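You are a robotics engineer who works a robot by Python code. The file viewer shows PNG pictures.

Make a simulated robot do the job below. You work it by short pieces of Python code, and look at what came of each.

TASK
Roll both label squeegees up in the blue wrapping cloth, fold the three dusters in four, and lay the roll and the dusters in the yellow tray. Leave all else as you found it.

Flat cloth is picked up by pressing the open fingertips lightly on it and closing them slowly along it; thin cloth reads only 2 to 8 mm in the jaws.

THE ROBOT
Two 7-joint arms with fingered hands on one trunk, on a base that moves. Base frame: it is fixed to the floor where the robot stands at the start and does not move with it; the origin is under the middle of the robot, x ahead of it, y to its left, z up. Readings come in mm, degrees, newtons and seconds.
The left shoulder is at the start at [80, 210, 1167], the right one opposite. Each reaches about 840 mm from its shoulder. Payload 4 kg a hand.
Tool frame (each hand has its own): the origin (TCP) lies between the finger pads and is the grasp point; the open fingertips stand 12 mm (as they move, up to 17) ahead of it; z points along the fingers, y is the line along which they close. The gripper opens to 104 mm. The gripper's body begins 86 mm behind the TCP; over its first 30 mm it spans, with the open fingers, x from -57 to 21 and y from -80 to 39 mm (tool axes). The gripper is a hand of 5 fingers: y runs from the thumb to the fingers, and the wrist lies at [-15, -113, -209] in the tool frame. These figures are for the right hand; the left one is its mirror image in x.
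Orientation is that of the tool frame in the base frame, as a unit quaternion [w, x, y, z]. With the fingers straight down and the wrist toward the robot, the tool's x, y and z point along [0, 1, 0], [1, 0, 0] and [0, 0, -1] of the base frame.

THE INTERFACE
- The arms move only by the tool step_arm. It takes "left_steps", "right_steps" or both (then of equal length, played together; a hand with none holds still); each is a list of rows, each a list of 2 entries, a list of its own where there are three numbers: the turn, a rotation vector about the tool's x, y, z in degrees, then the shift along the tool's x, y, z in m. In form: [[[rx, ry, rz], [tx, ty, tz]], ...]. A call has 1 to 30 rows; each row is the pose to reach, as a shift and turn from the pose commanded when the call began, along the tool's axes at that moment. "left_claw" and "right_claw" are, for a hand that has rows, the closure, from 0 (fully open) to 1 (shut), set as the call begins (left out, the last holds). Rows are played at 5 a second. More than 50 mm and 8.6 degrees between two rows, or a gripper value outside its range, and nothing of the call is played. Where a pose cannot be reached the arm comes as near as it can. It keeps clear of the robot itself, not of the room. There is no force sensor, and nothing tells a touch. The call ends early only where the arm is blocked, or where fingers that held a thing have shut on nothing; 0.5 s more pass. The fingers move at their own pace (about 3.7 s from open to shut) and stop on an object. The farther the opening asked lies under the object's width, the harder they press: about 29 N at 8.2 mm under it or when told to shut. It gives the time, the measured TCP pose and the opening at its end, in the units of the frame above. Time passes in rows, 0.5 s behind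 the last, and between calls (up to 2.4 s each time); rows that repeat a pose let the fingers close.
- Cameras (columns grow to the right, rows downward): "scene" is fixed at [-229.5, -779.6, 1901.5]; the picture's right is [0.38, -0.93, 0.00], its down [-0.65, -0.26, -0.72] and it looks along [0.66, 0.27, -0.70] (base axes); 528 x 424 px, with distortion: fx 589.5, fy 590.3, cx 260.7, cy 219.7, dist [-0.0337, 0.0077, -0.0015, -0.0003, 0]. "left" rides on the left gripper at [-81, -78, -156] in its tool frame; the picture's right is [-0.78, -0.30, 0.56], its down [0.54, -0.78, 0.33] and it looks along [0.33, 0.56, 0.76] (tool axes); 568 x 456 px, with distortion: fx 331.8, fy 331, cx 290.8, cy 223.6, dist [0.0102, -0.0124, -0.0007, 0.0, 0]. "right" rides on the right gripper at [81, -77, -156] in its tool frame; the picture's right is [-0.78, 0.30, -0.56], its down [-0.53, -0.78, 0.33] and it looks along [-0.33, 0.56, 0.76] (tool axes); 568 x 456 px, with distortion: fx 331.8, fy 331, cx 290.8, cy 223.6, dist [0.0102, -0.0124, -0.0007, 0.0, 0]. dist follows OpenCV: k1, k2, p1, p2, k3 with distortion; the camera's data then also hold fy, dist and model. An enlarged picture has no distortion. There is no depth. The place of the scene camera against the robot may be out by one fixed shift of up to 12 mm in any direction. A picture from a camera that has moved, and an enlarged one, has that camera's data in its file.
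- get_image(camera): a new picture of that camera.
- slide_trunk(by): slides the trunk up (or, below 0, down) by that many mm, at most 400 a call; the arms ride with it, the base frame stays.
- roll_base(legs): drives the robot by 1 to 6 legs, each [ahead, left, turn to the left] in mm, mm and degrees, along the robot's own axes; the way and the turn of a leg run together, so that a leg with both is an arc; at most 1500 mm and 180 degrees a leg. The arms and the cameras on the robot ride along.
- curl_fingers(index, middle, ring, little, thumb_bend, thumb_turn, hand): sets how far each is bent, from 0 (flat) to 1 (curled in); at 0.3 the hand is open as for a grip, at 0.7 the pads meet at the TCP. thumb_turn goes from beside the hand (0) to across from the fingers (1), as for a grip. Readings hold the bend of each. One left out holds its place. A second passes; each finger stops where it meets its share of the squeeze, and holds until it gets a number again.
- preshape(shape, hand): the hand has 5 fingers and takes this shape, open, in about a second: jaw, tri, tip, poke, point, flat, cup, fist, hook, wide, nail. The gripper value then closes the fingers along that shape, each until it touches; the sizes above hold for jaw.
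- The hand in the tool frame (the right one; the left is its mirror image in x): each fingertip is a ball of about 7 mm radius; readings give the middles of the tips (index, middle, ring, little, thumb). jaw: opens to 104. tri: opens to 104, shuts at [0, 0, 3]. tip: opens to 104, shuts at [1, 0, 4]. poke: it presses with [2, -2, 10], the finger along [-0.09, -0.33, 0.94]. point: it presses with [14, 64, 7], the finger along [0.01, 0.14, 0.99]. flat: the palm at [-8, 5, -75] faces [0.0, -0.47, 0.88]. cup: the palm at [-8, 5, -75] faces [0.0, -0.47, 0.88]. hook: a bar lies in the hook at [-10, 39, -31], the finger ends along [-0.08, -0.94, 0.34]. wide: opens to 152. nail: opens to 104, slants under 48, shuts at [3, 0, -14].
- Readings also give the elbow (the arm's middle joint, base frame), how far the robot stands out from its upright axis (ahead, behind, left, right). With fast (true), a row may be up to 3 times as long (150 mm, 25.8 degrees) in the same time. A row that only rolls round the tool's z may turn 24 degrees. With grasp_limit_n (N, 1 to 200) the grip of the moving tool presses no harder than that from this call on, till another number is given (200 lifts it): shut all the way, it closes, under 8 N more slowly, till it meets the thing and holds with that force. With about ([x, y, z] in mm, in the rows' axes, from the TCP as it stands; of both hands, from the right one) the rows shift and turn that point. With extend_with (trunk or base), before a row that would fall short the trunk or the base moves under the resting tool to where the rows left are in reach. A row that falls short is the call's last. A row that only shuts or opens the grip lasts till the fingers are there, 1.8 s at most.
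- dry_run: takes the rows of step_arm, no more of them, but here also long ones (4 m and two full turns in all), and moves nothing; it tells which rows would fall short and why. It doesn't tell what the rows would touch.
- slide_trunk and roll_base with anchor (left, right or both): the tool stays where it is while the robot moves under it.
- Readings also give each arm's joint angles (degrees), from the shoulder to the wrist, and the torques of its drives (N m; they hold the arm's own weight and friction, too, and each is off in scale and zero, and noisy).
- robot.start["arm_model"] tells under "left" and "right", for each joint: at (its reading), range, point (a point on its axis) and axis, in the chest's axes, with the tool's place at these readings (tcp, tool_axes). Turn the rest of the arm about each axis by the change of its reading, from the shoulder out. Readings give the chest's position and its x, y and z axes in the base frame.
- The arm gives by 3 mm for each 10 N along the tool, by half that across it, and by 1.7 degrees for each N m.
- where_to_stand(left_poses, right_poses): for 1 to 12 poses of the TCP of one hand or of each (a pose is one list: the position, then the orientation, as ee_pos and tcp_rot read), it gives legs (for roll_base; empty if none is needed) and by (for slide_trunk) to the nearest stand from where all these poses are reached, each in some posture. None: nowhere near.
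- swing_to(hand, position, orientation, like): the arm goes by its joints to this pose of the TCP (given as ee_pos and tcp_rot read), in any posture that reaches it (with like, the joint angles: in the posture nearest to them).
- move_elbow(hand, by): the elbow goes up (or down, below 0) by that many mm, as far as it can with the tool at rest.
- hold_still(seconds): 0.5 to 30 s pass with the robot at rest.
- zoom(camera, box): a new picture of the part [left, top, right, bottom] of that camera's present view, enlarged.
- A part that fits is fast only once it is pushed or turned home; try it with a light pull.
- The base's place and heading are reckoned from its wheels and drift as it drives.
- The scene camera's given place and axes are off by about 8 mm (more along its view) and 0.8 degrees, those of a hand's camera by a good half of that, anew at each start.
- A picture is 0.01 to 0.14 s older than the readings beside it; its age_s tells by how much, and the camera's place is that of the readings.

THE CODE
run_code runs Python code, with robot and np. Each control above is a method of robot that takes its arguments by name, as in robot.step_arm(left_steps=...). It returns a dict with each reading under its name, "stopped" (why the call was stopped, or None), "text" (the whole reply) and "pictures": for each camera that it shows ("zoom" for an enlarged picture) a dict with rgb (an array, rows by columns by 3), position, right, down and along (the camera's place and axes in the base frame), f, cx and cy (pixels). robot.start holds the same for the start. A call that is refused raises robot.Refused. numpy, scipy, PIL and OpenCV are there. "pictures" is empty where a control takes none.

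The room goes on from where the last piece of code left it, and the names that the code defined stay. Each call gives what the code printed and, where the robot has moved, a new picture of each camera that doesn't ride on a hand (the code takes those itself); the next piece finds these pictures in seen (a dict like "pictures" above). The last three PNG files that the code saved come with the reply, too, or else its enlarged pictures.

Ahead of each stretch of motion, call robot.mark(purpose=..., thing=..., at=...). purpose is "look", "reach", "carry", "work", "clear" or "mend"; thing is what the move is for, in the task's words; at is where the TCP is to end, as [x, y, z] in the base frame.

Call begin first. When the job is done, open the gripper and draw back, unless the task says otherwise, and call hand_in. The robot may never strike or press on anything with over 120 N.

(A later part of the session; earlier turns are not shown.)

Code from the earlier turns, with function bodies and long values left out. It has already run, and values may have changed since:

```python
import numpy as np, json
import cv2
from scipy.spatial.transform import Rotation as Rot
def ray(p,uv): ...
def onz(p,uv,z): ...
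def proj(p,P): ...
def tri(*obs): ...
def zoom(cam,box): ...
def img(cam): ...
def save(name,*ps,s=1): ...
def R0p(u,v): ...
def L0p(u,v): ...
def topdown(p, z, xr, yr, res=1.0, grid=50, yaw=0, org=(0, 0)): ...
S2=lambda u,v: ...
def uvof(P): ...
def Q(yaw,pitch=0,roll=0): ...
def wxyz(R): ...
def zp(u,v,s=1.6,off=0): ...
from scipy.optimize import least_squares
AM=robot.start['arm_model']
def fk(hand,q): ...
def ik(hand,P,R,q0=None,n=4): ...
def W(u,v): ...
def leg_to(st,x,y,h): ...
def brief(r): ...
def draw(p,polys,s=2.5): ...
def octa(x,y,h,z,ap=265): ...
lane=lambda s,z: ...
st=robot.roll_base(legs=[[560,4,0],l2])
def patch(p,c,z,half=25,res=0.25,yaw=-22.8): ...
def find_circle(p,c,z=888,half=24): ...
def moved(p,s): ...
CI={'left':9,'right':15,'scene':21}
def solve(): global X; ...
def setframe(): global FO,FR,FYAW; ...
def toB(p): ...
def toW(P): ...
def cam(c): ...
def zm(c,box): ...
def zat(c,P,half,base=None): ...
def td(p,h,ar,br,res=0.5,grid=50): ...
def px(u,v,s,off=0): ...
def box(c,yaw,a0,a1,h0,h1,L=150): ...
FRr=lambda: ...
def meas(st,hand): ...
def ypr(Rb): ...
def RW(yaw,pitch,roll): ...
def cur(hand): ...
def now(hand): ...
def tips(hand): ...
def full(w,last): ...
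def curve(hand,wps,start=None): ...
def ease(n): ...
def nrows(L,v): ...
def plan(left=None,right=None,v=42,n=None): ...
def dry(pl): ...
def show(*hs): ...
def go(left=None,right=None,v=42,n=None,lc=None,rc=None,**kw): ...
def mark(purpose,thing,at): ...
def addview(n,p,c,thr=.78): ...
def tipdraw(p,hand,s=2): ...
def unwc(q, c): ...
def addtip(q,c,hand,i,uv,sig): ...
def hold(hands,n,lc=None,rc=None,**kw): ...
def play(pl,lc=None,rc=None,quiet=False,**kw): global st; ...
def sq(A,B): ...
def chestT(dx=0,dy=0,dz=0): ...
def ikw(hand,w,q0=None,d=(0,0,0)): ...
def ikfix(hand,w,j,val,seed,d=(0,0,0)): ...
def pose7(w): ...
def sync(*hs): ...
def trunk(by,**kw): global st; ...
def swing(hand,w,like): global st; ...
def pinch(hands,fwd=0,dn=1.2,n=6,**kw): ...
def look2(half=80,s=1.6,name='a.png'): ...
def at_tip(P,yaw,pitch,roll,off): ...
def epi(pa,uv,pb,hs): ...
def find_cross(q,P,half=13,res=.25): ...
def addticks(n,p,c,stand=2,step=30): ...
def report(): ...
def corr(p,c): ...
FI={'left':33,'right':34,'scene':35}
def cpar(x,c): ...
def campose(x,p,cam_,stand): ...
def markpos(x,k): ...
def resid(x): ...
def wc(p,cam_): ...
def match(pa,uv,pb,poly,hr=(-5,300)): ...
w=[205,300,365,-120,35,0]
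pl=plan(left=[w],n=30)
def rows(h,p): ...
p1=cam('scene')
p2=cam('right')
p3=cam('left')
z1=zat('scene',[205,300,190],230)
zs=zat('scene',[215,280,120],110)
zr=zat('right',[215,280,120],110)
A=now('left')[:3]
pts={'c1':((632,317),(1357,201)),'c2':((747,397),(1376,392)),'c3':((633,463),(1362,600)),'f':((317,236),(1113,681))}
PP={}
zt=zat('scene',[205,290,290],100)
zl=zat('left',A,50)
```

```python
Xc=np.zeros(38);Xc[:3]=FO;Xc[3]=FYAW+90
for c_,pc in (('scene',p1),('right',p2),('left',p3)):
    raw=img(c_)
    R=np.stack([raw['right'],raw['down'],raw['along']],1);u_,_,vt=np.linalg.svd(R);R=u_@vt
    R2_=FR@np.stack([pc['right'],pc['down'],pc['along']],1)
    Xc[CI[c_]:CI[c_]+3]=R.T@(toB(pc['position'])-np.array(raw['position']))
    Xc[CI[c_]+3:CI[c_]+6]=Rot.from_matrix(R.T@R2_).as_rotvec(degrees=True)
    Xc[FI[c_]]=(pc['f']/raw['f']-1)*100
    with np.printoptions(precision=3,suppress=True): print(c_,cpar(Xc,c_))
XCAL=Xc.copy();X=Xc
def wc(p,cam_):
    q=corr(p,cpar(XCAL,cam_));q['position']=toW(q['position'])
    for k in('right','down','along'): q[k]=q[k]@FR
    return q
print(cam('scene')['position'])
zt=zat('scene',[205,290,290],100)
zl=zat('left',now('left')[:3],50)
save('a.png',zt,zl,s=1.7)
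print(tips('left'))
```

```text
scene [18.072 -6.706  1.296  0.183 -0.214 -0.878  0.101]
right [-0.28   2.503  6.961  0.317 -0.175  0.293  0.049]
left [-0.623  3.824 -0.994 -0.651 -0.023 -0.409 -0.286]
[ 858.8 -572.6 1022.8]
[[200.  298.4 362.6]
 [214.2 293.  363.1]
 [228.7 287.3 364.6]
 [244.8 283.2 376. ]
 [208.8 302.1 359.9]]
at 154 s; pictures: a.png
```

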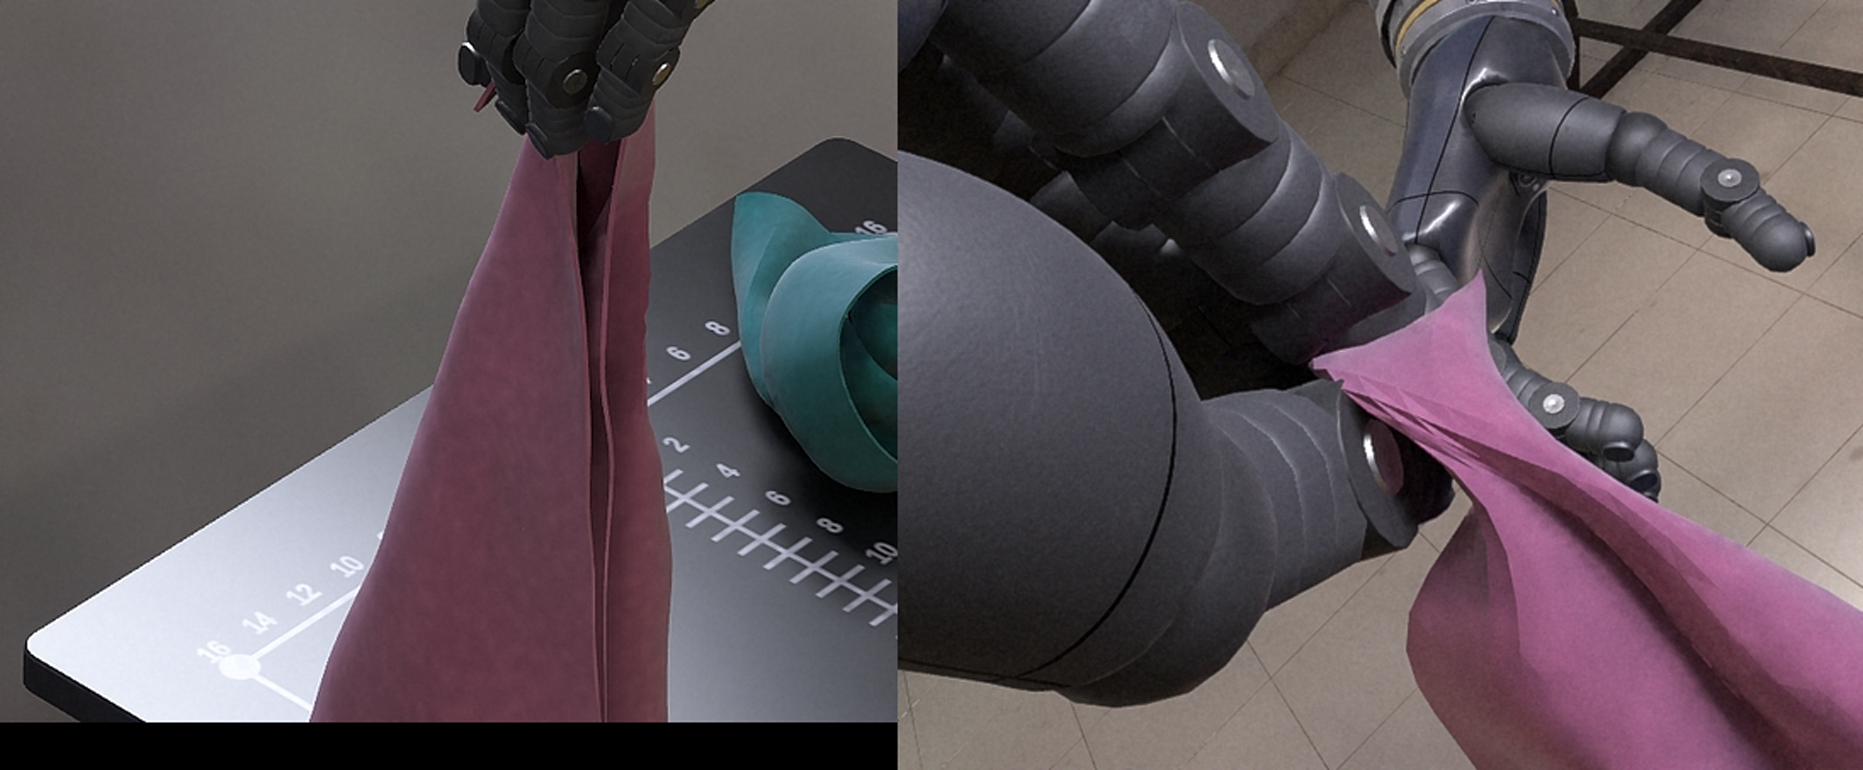

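```python
zs=zat('scene',[240,310,150],70)
zr=zat('right',[240,310,150],70)
save('a.png',zs,zr,s=1.7)
p3=cam('left')
zl=zm('left',[330,270,568,456])
save('b.png',zl,s=1.7)
```

```text
at 154 s; pictures: a.png, b.png
```

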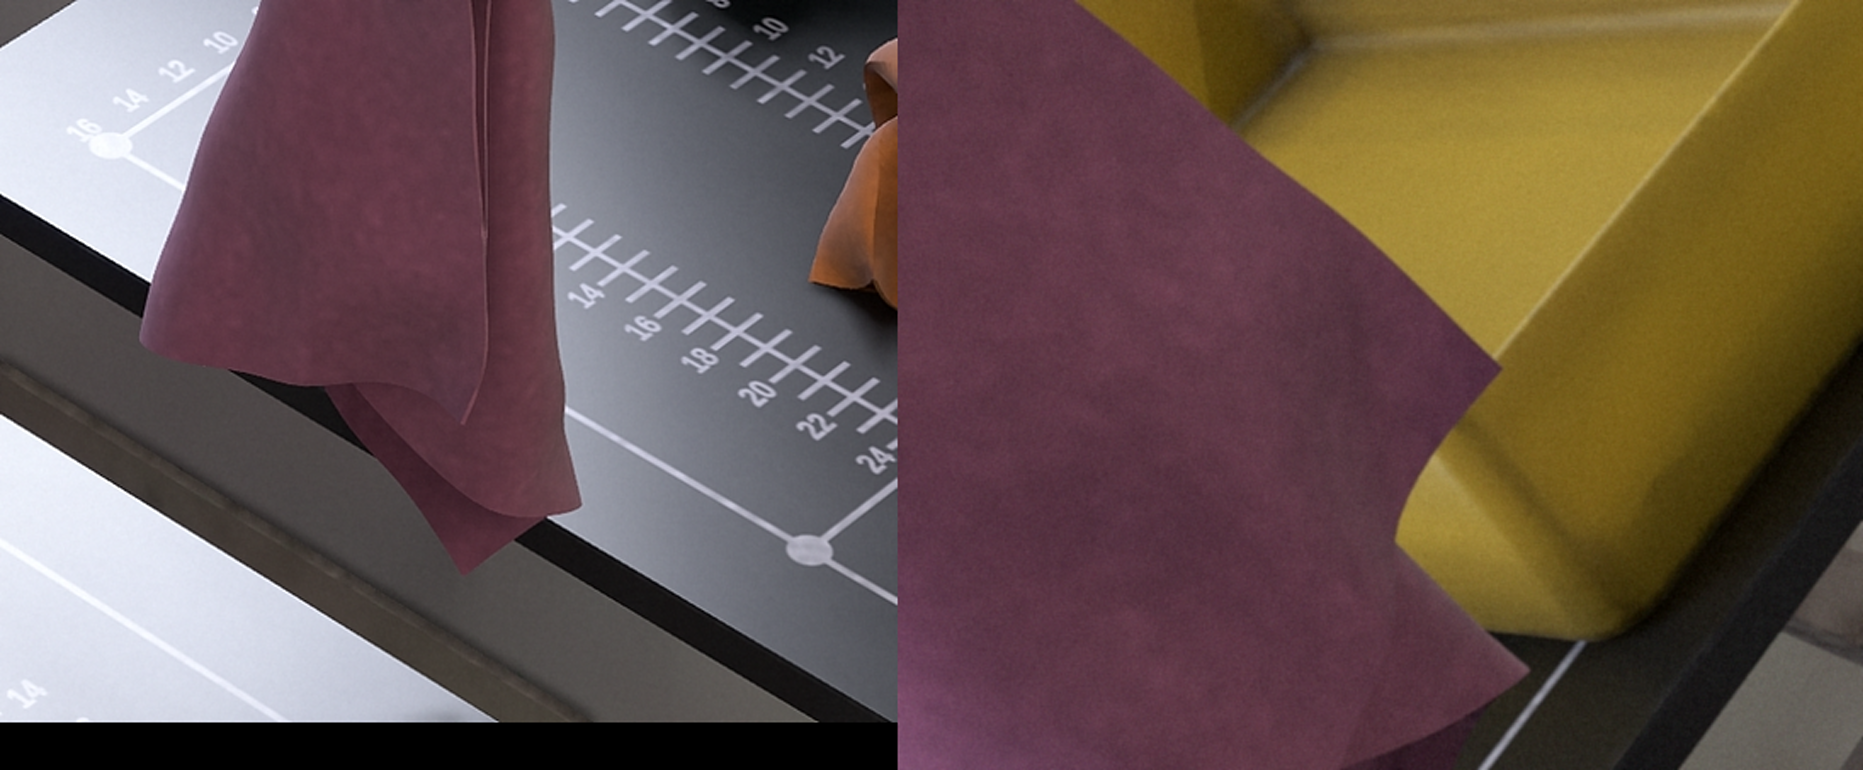

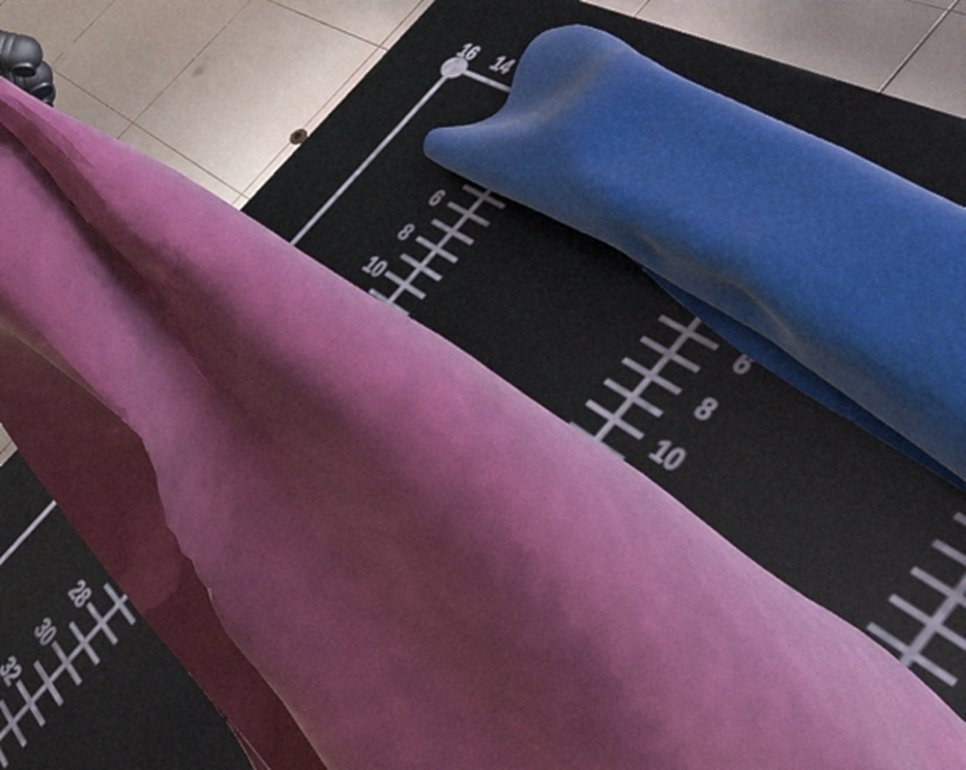

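```python
print(st['time_s'],AM['left']['range'],AM['right']['range'])
print(st['text'])
# B wing rim and edge
rimR=[px(u,v,1.7,897.6) for u,v in [(1500,370),(1450,428),(1410,490),(1395,540),(1385,620),(1365,700),(1340,765)]]
for uv in [(465,424),(440,408),(400,387),(360,382),(300,383)]:
    print('rim',match(zs,px(*uv,1.7),zr,rimR,(60,250)))
edR=[px(u,v,1.7,897.6) for u,v in [(1500,370),(1420,295),(1340,218),(1240,138),(1080,2)]]
for uv in [(478,390),(487,340),(484,235),(478,120)]:
    print('edge',match(zs,px(*uv,1.7),zr,edR,(60,350)))
```

```text
152.4 [[-107.0, 107.0], [-66.0, 124.0], [-147.0, 147.0], [2.0, 147.0], [-164.0, 164.0], [-115.0, 115.0], [-172.0, 172.0]] [[-107.0, 107.0], [-66.0, 124.0], [-147.0, 147.0], [2.0, 147.0], [-164.0, 164.0], [-115.0, 115.0], [-172.0, 172.0]]
time_s: 152.4
left_ee_pos: [834.9, -508.0, 1247.9]
left_tcp_rot: [-0.098, -0.314, 0.9, 0.284]
left_opening: 0.0
left_shape: jaw
left_bend: [0.71, 0.72, 0.72, 0.72, 0.71, 1.0]
left_fingertips: [[-3.1, 1.6, 4.4], [11.9, -0.1, 2.6], [27.3, -1.1, 0.0], [43.2, 1.8, -11.9], [2.7, -6.2, 2.3]]
left_joint angles: [8.2, 70.0, -31.3, 38.8, 106.3, -114.8, -83.0]
left_joint torques: [-0.36, 16.01, 1.73, 4.31, 1.07, 0.26, 0.31]
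left_elbow: [1107.0, -436.0, 1268.0]
right_ee_pos: [623.6, -333.6, 1072.8]
right_tcp_rot: [0.051, 0.861, -0.087, 0.498]
right_opening: 57.8
right_shape: jaw
right_bend: [0.48, 0.48, 0.48, 0.48, 0.48, 1.0]
right_fingertips: [[5.7, 35.9, 4.2], [-11.1, 35.5, 4.5], [-27.8, 34.7, 0.3], [-41.7, 38.0, -11.5], [0.7, -37.5, 4.0]]
right_joint angles: [30.2, 9.8, 15.6, 91.7, 65.8, -105.0, -13.5]
right_joint torques: [0.25, 8.51, 0.34, 3.91, 1.03, 0.4, -0.13]
right_elbow: [725.0, -56.0, 1088.0]
left joints allow a turn about the tool's z of: [0.0, -230.0]
trunk travel left (down, up): [-762.0, 78.0]
robot x, y, heading: [972.2, -18.8, -108.4]
stands out: [690.0, 270.0, 330.0, 490.0]
chest position: [968.4, -24.0, 1386.5]
chest axes: [[-0.3117, -0.9502, -0.0027], [0.9502, -0.3117, 0.0004], [-0.0012, -0.0025, 1.0]]
rim (array([250.4, 303.5, 142.2]), np.float64(0.1))
rim (array([220.8, 334.8, 111.2]), np.float64(0.0))
rim (array([229.6, 304.9, 140.5]), np.float64(1.6))
rim (array([225. , 295.2, 145. ]), np.float64(0.0))
rim (array([207.4, 295.4, 134.3]), np.float64(0.0))
edge (array([252.1, 304.5, 153. ]), np.float64(0.6))
edge (array([251.3, 306.8, 166.2]), np.float64(0.5))
edge (array([246.5, 307.3, 194. ]), np.float64(0.8))
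edge (array([239.4, 309.6, 221.8]), np.float64(28.2))
at 154 s; pictures: none, as the robot has not moved
```

```python
def marg(hand,w,seed=None,d=(0,0,0)):
    "IK that pushes the joints off their ends; returns least margin, q, elbow"
    c,Rc=chestT(*d);P=Rc.T@(toB(w[:3])-c);R=Rc.T@(FRr()*RW(*w[3:6])).as_matrix()
    lo,hi=np.array(AM[hand]['range']).T
    seed=np.array(st[hand+'_joint angles'] if seed is None else seed,float)
    def f(q):
        p,r,_=fk(hand,q);m=np.minimum(q-lo,hi-q)
        return np.r_[p-P,cv2.Rodrigues(r@R.T)[0].ravel()*300,np.maximum(0,30-m)**2*.002,(q-seed)*.002]
    r=least_squares(f,np.clip(seed,lo+1,hi-1),bounds=(lo,hi),max_nfev=60)
    q=r.x;e=np.linalg.norm(r.fun[:6]);m=np.minimum(q-lo,hi-q)
    return (round(m.min()) if e<1.5 else -round(e)),np.round(q),np.round(toW(c+Rc@fk(hand,q)[2][3]))
for pos in ([205,300,365],[120,300,365],[120,380,365],[100,240,365],[200,400,365]):
  for yw,pt in ((-120,35),(-140,35),(-140,55),(-160,45),(-160,65)):
    print('L',pos,yw,pt,*marg('left',pos+[yw,pt,0]))
for pos in ([245,300,150],[165,300,150],[145,240,150]):
  for yw,rl in ((95,70),(95,45),(75,70),(75,45),(55,70)):
    print('R',pos,yw,rl,*marg('right',pos+[yw,0,rl]))
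```

```text
L [205, 300, 365] -120 35 11 [  16.   82.  -75.   38.  145. -104.  -92.] [ 43. 580. 454.]
L [205, 300, 365] -140 35 -33 [   7.   90. -100.   28.  164. -115. -107.] [ 62. 536. 506.]
L [205, 300, 365] -140 55 -64 [  11.   78.  -83.   31.  164. -115.  -98.] [ 50. 554. 440.]
L [205, 300, 365] -160 45 -115 [   8.   88. -100.   39.  164. -115. -110.] [ 60. 544. 498.]
L [205, 300, 365] -160 65 -147 [  11.   73.  -77.   41.  164. -115.  -90.] [ 42. 552. 410.]
L [120, 300, 365] -120 35 22 [ 31.  73. -72.  70. 140. -93. -80.] [ -5. 640. 410.]
L [120, 300, 365] -140 35 5 [  18.   82.  -82.   51.  150. -110.  -95.] [ 40. 588. 461.]
L [120, 300, 365] -140 55 -10 [  16.   75.  -84.   44.  164. -115.  -97.] [ 36. 580. 425.]
L [120, 300, 365] -160 45 -60 [  12.   86.  -97.   51.  164. -115. -106.] [ 54. 563. 487.]
L [120, 300, 365] -160 65 -93 [  14.   69.  -79.   52.  164. -115.  -89.] [ 31. 567. 394.]
L [120, 380, 365] -120 35 14 [  40.   77.  -77.   67.  146. -101.  -87.] [-33. 679. 432.]
L [120, 380, 365] -140 35 0 [  26.   91. -100.   51.  163. -115. -108.] [ 21. 628. 512.]
L [120, 380, 365] -140 55 -38 [  30.   76.  -87.   53.  164. -115.  -97.] [  3. 639. 430.]
L [120, 380, 365] -160 45 -81 [  24.   90. -103.   59.  164. -115. -112.] [ 29. 616. 509.]
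L [120, 380, 365] -160 65 -121 [  27.   70.  -83.   61.  164. -115.  -89.] [  4. 620. 398.]
L [100, 240, 365] -120 35 23 [ 21.  63. -57.  75. 124. -92. -69.] [  1. 587. 356.]
L [100, 240, 365] -140 35 12 [  13.   79.  -77.   55.  146. -103.  -90.] [ 48. 563. 443.]
L [100, 240, 365] -140 55 4 [   9.   68.  -67.   45.  150. -111.  -90.] [ 35. 539. 383.]
L [100, 240, 365] -160 45 -37 [   3.   84.  -94.   45.  164. -115. -103.] [ 65. 517. 476.]
L [100, 240, 365] -160 65 -66 [   5.   69.  -77.   46.  164. -115.  -91.] [ 43. 523. 392.]
L [200, 400, 365] -120 35 2 [  25.   84.  -82.   34.  150. -113.  -98.] [ 22. 623. 469.]
L [200, 400, 365] -140 35 -53 [  22.   92. -104.   39.  164. -115. -112.] [ 33. 608. 521.]
L [200, 400, 365] -140 55 -91 [  26.   79.  -87.   42.  164. -115.  -99.] [ 17. 624. 445.]
L [200, 400, 365] -160 45 -135 [  21.   93. -107.   49.  164. -115. -118.] [ 36. 603. 523.]
L [200, 400, 365] -160 65 -175 [  24.   73.  -82.   51.  164. -115.  -90.] [ 14. 614. 412.]
R [245, 300, 150] 95 70 -118 [  -7.   68.  -76.    2.  129. -108.  -52.] [ 70.  76. 386.]
R [245, 300, 150] 95 45 -58 [-10.  71. -15.   2.  60. -99. -67.] [ 67. 103. 388.]
R [245, 300, 150] 75 70 -72 [  -4.   64.   -4.    2.   66. -100.  -45.] [ 55.  77. 355.]
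R [245, 300, 150] 75 45 -18 [ -7.  69.  -4.   2.  55. -91. -57.] [ 64.  91. 377.]
R [245, 300, 150] 55 70 -21 [ -1.  61.   1.   2.  69. -90. -42.] [ 47.  65. 340.]
R [165, 300, 150] 95 70 -59 [ -10.   65.  -85.    2.  138. -110.  -53.] [ 63.  87. 373.]
R [165, 300, 150] 95 45 0 [ -12.   68.  -68.    2.  113. -101.  -66.] [ 67.  98. 387.]
R [165, 300, 150] 75 70 -16 [  -5.   61.  -56.    2.  118. -102.  -47.] [ 52.  67. 349.]
R [165, 300, 150] 75 45 19 [ -1.  47. -21.  41.  70. -96. -40.] [  4.  52. 288.]
R [165, 300, 150] 55 70 19 [ -2.  40.  -2.  37.  73. -96. -29.] [-29.  59. 260.]
R [145, 240, 150] 95 70 -36 [  -5.   63. -108.    2.  157. -115.  -57.] [ 67.  65. 375.]
R [145, 240, 150] 95 45 19 [  9.  66. -89.  30. 127. -96. -59.] [ 67.  -4. 384.]
R [145, 240, 150] 75 70 7 [   5.   60.  -84.    9.  141. -104.  -49.] [ 53.  17. 350.]
R [145, 240, 150] 75 45 22 [ 20.  47. -52.  52.  91. -93. -38.] [ -6. -33. 291.]
R [145, 240, 150] 55 70 20 [ 20.  37. -33.  45.  92. -95. -27.] [-49. -13. 253.]
at 154 s; pictures: none, as the robot has not moved
```

```python
wl=[105,240,365,-138,35,0];wr=[210,200,160,68,0,55]
pl=plan(left=[wl],right=[[175,90,180,35,0,58],wr],v=36)
r=dry(pl)
if 'short' not in r['text']:
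    mark('reach','pink duster',wr)
    play(pl,rc=.68)
    print(st['left_joint angles'],st['right_joint angles'])
```

```text
every row is in reach
left fingertips at the last pose, as now bent (base frame): [[817.0, -389.0, 1246.0], [804.0, -397.0, 1245.0], [791.0, -404.0, 1247.0], [777.0, -413.0, 1259.0], [814.0, -398.0, 1243.0]]
right fingertips at the last pose, as now bent (base frame): [[770.0, -496.0, 1045.0], [764.0, -503.0, 1031.0], [755.0, -511.0, 1019.0], [744.0, -527.0, 1015.0], [715.0, -449.0, 1041.0]]
t=156.5 left now [ 105.   239.5  365.4 -137.8   35.    -0.3] err [-0.  -0.5  0.4] open 0.0
t=156.5 right now [212.  199.4 159.1  68.   -0.1  55. ] err [ 2.  -0.6 -0.9] open 33.9
[6.4, 65.7, -45.8, 56.9, 120.6, -112.6, -77.5] [5.8, 58.0, -4.9, 16.8, 59.9, -105.0, -49.4]
at 157 s; pictures: scene
```

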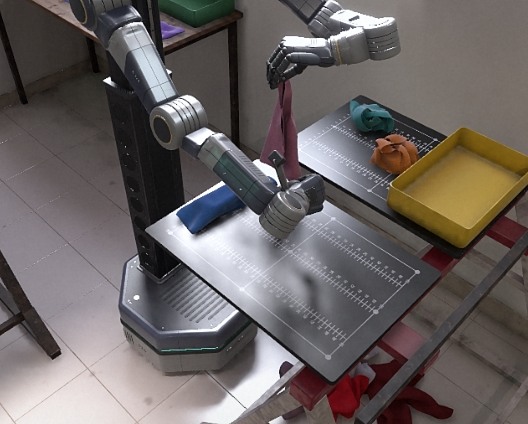

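```python
zs=zat('scene',[145,235,150],110)
zr=zat('right',[145,235,150],80)
save('a.png',zs,zr,s=1.7)
```

```text
at 157 s; pictures: a.png
```

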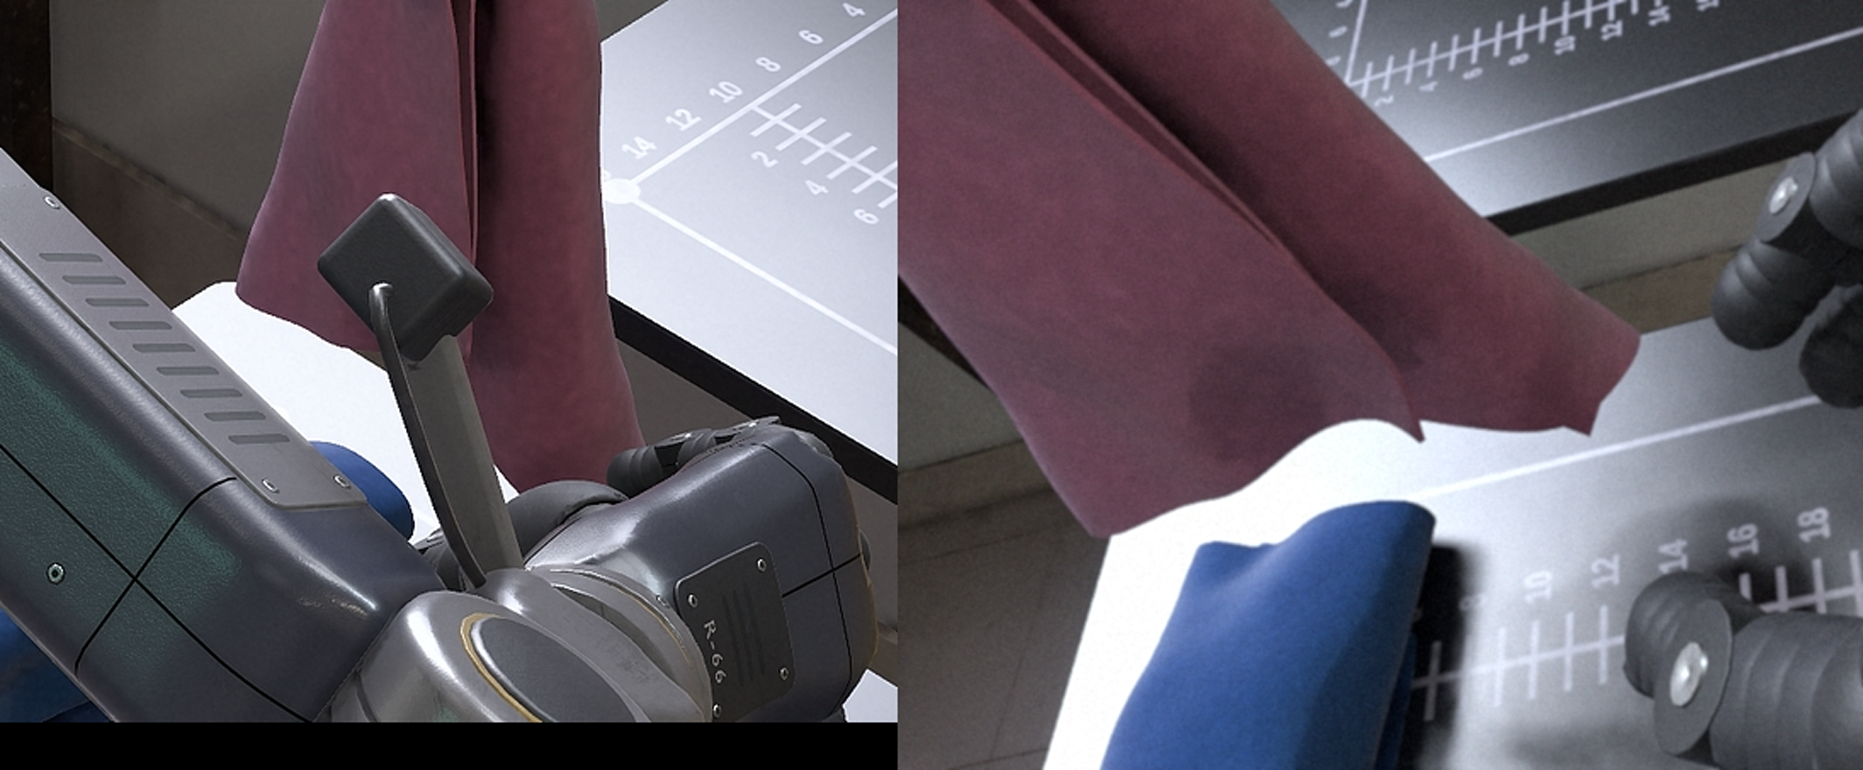

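```python
zs2=zat('scene',[130,235,270],110)
pr=cam('right');pl_=cam('left')
save('a.png',zs2,pr,s=1.7)
zr2=zat('right',[145,228,165],35)
save('b.png',zr2,pl_,s=1.6)
print(pr['position'],pl_['position'])
```

```text
[255.2  99.7 308.3] [167.7 403.  447.4]
at 157 s; pictures: a.png, b.png
```

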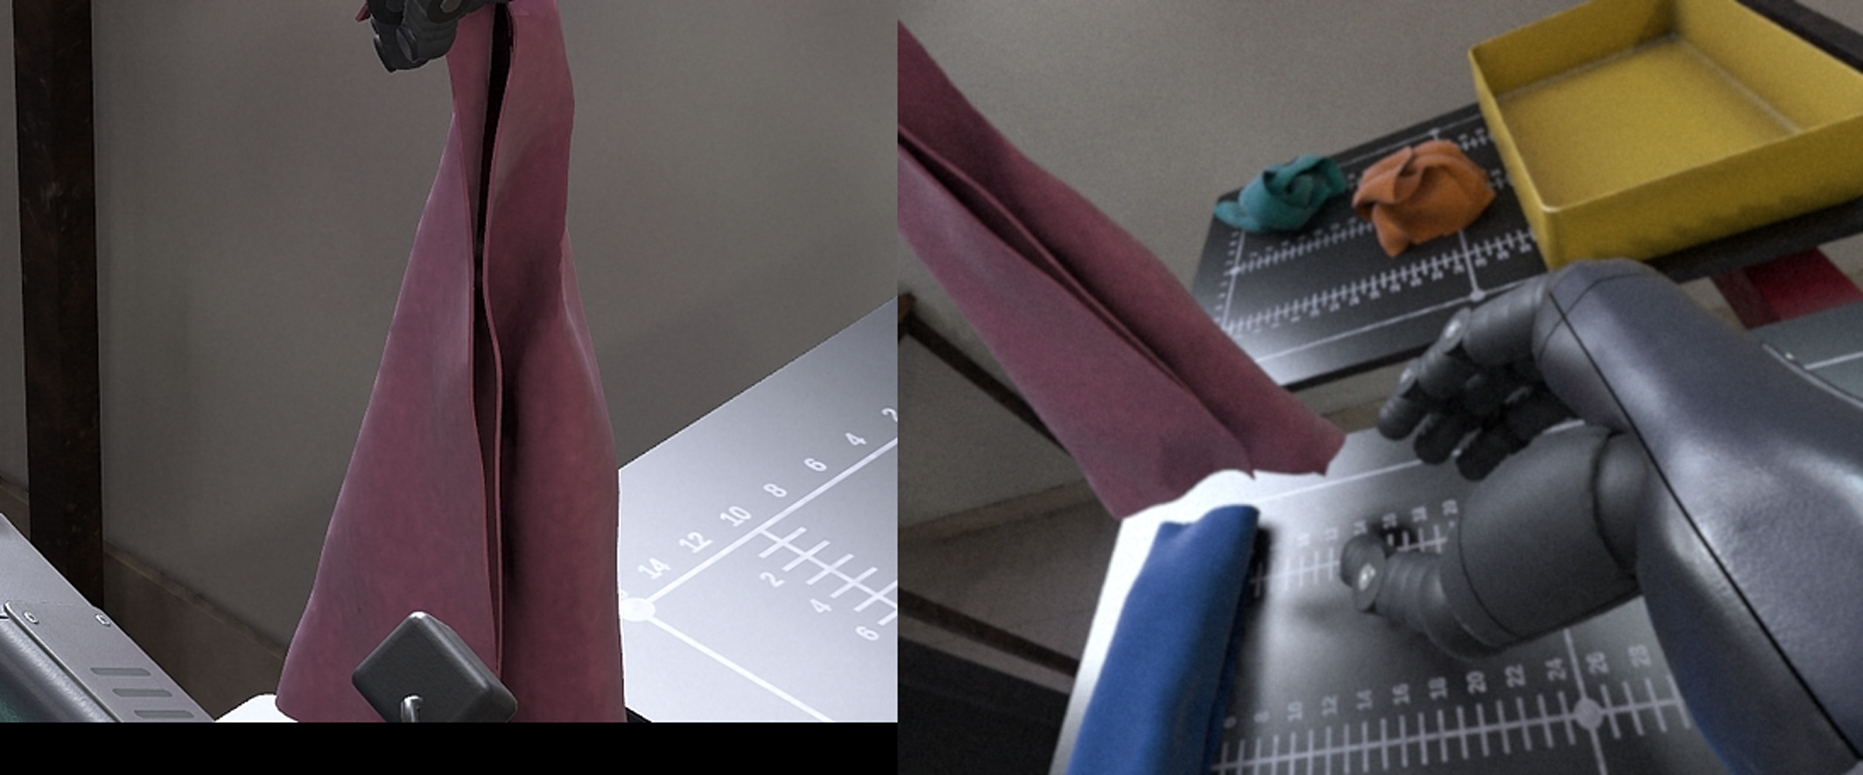

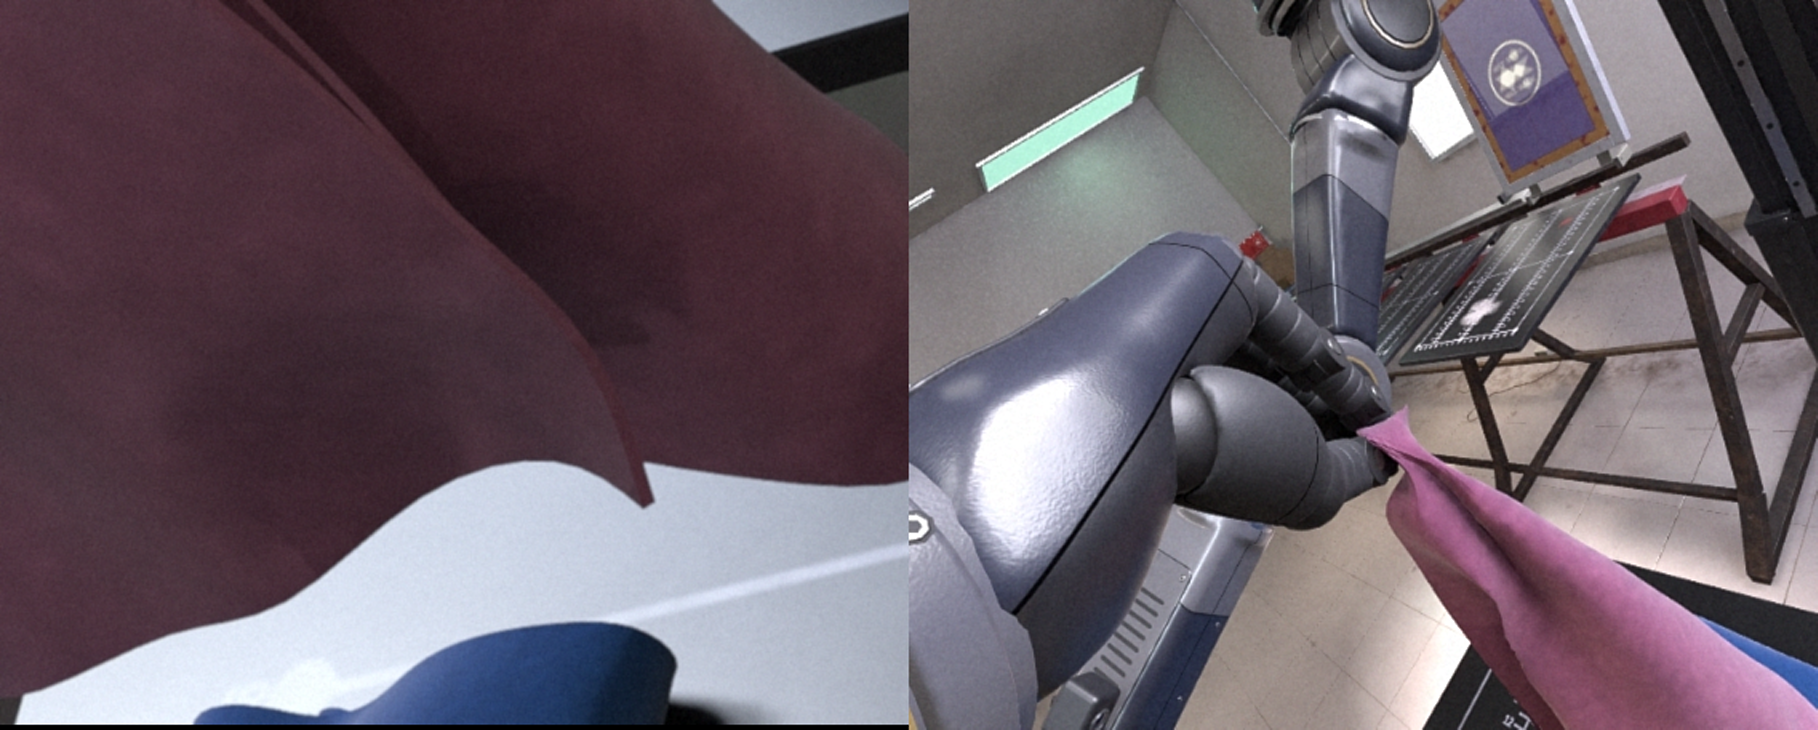

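```python
Bp=now('left')[:3]+Rot.from_euler('z',-18,degrees=True).apply(PP['c1']-np.array([204.6,300.2,365.3]))
obsB=(zr2,px(648,503,1.6))
print(Bp,onz(*obsB,Bp[2]))
o_,d_=ray(*obsB);Bq=o_+d_*((Bp-o_)@d_);print(Bq)
wd=np.array([np.cos(np.radians(-3)),np.sin(np.radians(-3)),0])
Gp=Bq-8.5*wd+np.array([0,3,8.5])
wr=at_tip(Gp,74,0,52,[0,0,3]);print(wr,marg('right',list(wr)))
pl=plan(right=[wr+np.array([28,-3,-1,0,0,0]),wr],v=16)
r=dry(pl)
```

```text
[150.  225.8 144.1] [150.2 226.6 144.1]
[150.3 226.4 144.3]
[144.1 229.2 154.7  74.    0.   52. ] (20, array([ 21.,  49., -55.,  46.,  98., -95., -38.]), array([  2., -38., 300.]))
every row is in reach
right fingertips at the last pose, as now bent (base frame): [[814.0, -434.0, 1040.0], [807.0, -443.0, 1026.0], [800.0, -455.0, 1015.0], [790.0, -470.0, 1011.0], [773.0, -409.0, 1036.0]]
at 157 s; pictures: scene
```

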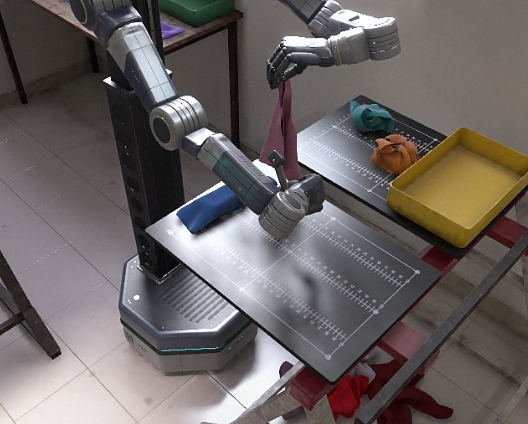

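```python
mark('reach','pink duster',wr)
play(pl)
zr3=zat('right',now('right')[:3],45);zs3=zat('scene',now('right')[:3],100)
save('a.png',zr3,zs3,s=1.6)
print(tips('right'))
```

```text
t=159.3 right now [145.  228.8 154.5  74.    0.2  52.2] err [ 0.9 -0.4 -0.2] open 33.9
[[144.5 252.3 156.3]
 [155.  249.9 142.9]
 [168.3 248.2 132.1]
 [186.9 243.9 127.4]
 [135.7 205.  153.1]]
at 159 s; pictures: scene, a.png
```

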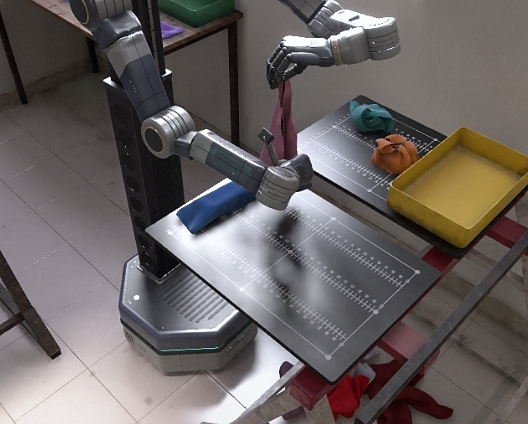

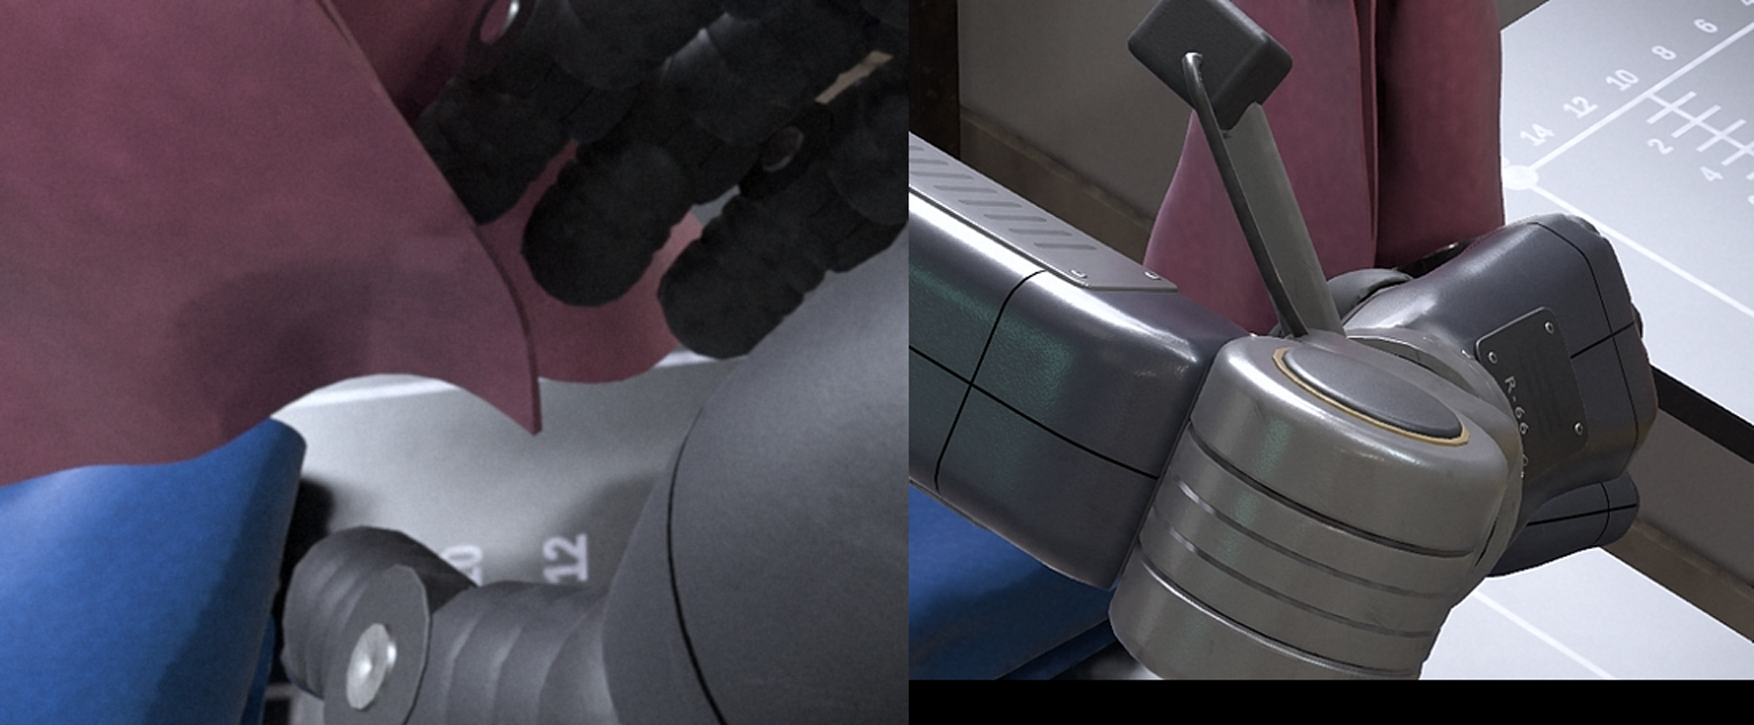

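```python
Bt,e=tri(obsB,(zr3,px(537,435,1.6)));print(Bt,e)
def tool(h,P):
    p,R=meas(st,h);return R.inv().apply(toB(P)-p)
print(tool('right',Bt))
```

```text
[151.1 225.2 145.6] [0.2, 0.2]
[-11.2  -1.8   0.2]
at 159 s; pictures: none, as the robot has not moved
```

```python
mark('work','pink duster',[185,165,178])
c=cur('right')
play({'right':np.array([c+np.array([-1,0,.5,0,0,0])]*1)},rc=1,grasp_limit_n=14)
print(st['right_opening'],st['right_fingertips'])
zr3=zat('right',now('right')[:3],45)
save('a.png',zr3,s=1.6)
```

```text
t=160.0 right now [143.3 228.7 155.1  74.    0.2  52.2] err [ 0.2 -0.5 -0.1] open 20.2
20.2 [[5.9, 14.1, 4.3], [-11.1, 14.9, 3.5], [-28.1, 18.3, 0.7], [-43.1, 17.4, -12.0], [0.2, -18.8, 3.3]]
at 160 s; pictures: scene, a.png
```

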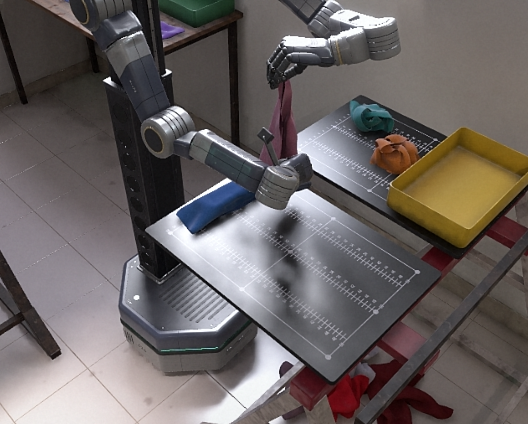

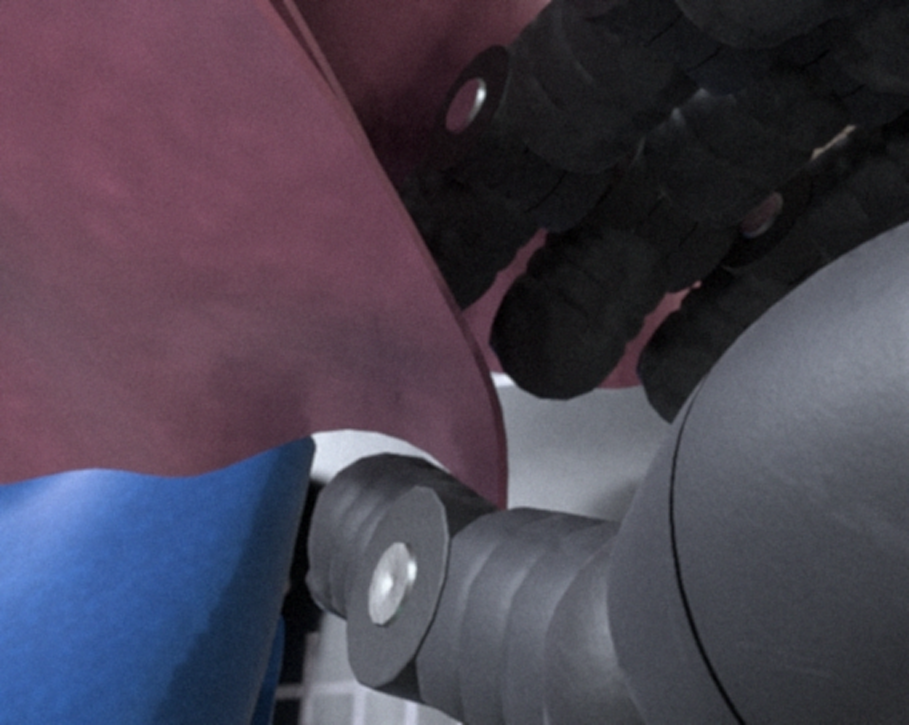

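```python
r_=robot.get_image(camera='right');print({k:r_.get(k) for k in('time_s','right_opening','right_fingertips')})
zr3=zat('right',now('right')[:3],45)
save('a.png',zr3,s=1.6)
```

```text
{'time_s': None, 'right_opening': None, 'right_fingertips': None}
at 162 s; pictures: a.png
```

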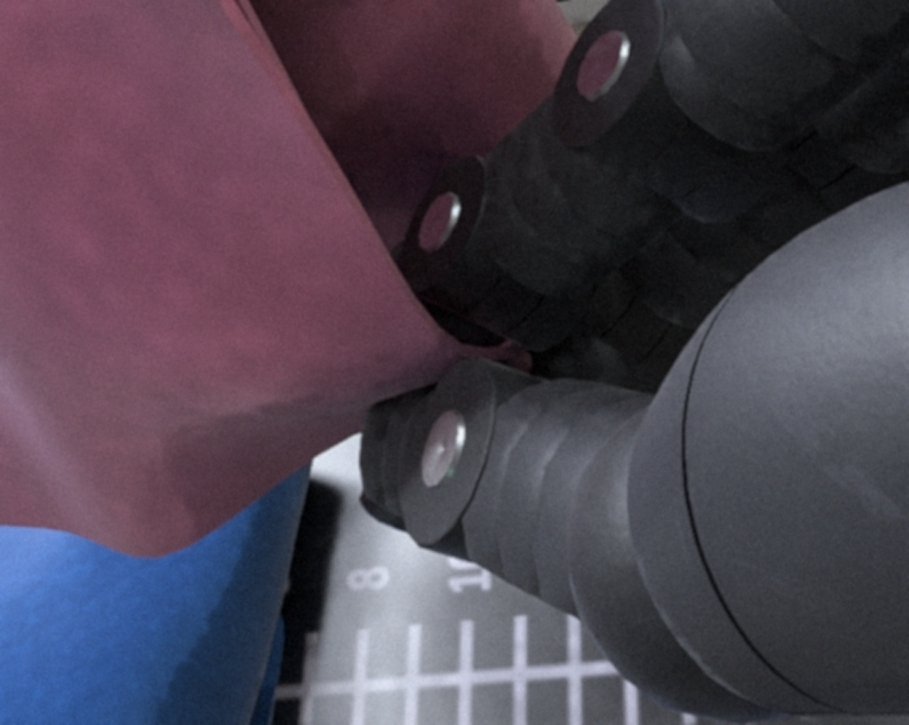

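```python
def arc2(l1,rang1,u1,d1,n,rmid=None):
    "left goes straight; right keeps its distance from it while the edge swings"
    l0=cur('left');r0=cur('right');v0=r0[:3]-l0[:3];d0=np.linalg.norm(v0);v0/=d0
    v1=np.array([np.cos(np.radians(u1)),np.sin(np.radians(u1)),0]);om=np.arccos(v0@v1)
    L=[];R=[]
    for t in ease(n):
        l=l0+(np.array(l1)-l0)*t;v=(np.sin((1-t)*om)*v0+np.sin(t*om)*v1)/np.sin(om)
        d=d0+(d1-d0)*min(1,t*3)
        L.append(l);R.append(np.r_[l[:3]+v*d,r0[3:]+(np.array(rang1)-r0[3:])*t])
    return {'left':np.array(L),'right':np.array(R)}
pl=arc2([100,310,300,-122,20,0],[42,10,-25],-50,200,16)
print(pl['right'][[3,7,11,15]]);print(marg('left',list(pl['left'][-1])),marg('right',list(pl['right'][-1])))
r=dry(pl)
if 'short' not in r['text']:
    mark('work','pink duster',pl['right'][-1])
    play(pl)
    print(st['left_joint angles'],st['right_joint angles'])
    save('a.png',zat('scene',[165,235,170],260),s=1.7)
    save('b.png',cam('left'),cam('right'),s=1.6)
```

```text
[[175.3 199.7 167.2  67.5   2.   36.4]
 [210.7 167.5 203.1  58.    5.   13.5]
 [228.9 152.7 257.   48.5   8.   -9.4]
 [228.6 156.8 300.   42.   10.  -25. ]]
(23, array([ 33.,  69., -74.,  79., 123., -92., -78.]), array([-16., 644., 393.])) (25, array([  2.,  27., -14., 115.,  10., -90., -32.]), array([-84.,  41., 229.]))
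every row is in reach
left fingertips at the last pose, as now bent (base frame): [[883.0, -410.0, 1180.0], [873.0, -422.0, 1180.0], [862.0, -431.0, 1182.0], [850.0, -442.0, 1195.0], [883.0, -420.0, 1179.0]]
right fingertips at the last pose, as now bent (base frame): [[698.0, -479.0, 1177.0], [682.0, -481.0, 1184.0], [669.0, -486.0, 1195.0], [661.0, -489.0, 1212.0], [687.0, -473.0, 1180.0]]
t=166.0 left now [  99.8  310.1  300.1 -122.3   20.3    0.1] err [-0.2  0.1  0.1] open 0.0
t=166.0 right now [228.8 157.3 300.   41.9  10.  -25. ] err [0.2 0.5 0. ] open 0.0
[29.1, 60.5, -59.8, 78.9, 111.8, -100.8, -73.8] [4.5, 27.7, -16.8, 115.6, 9.9, -89.7, -30.4]
at 166 s; pictures: scene, a.png, b.png
```

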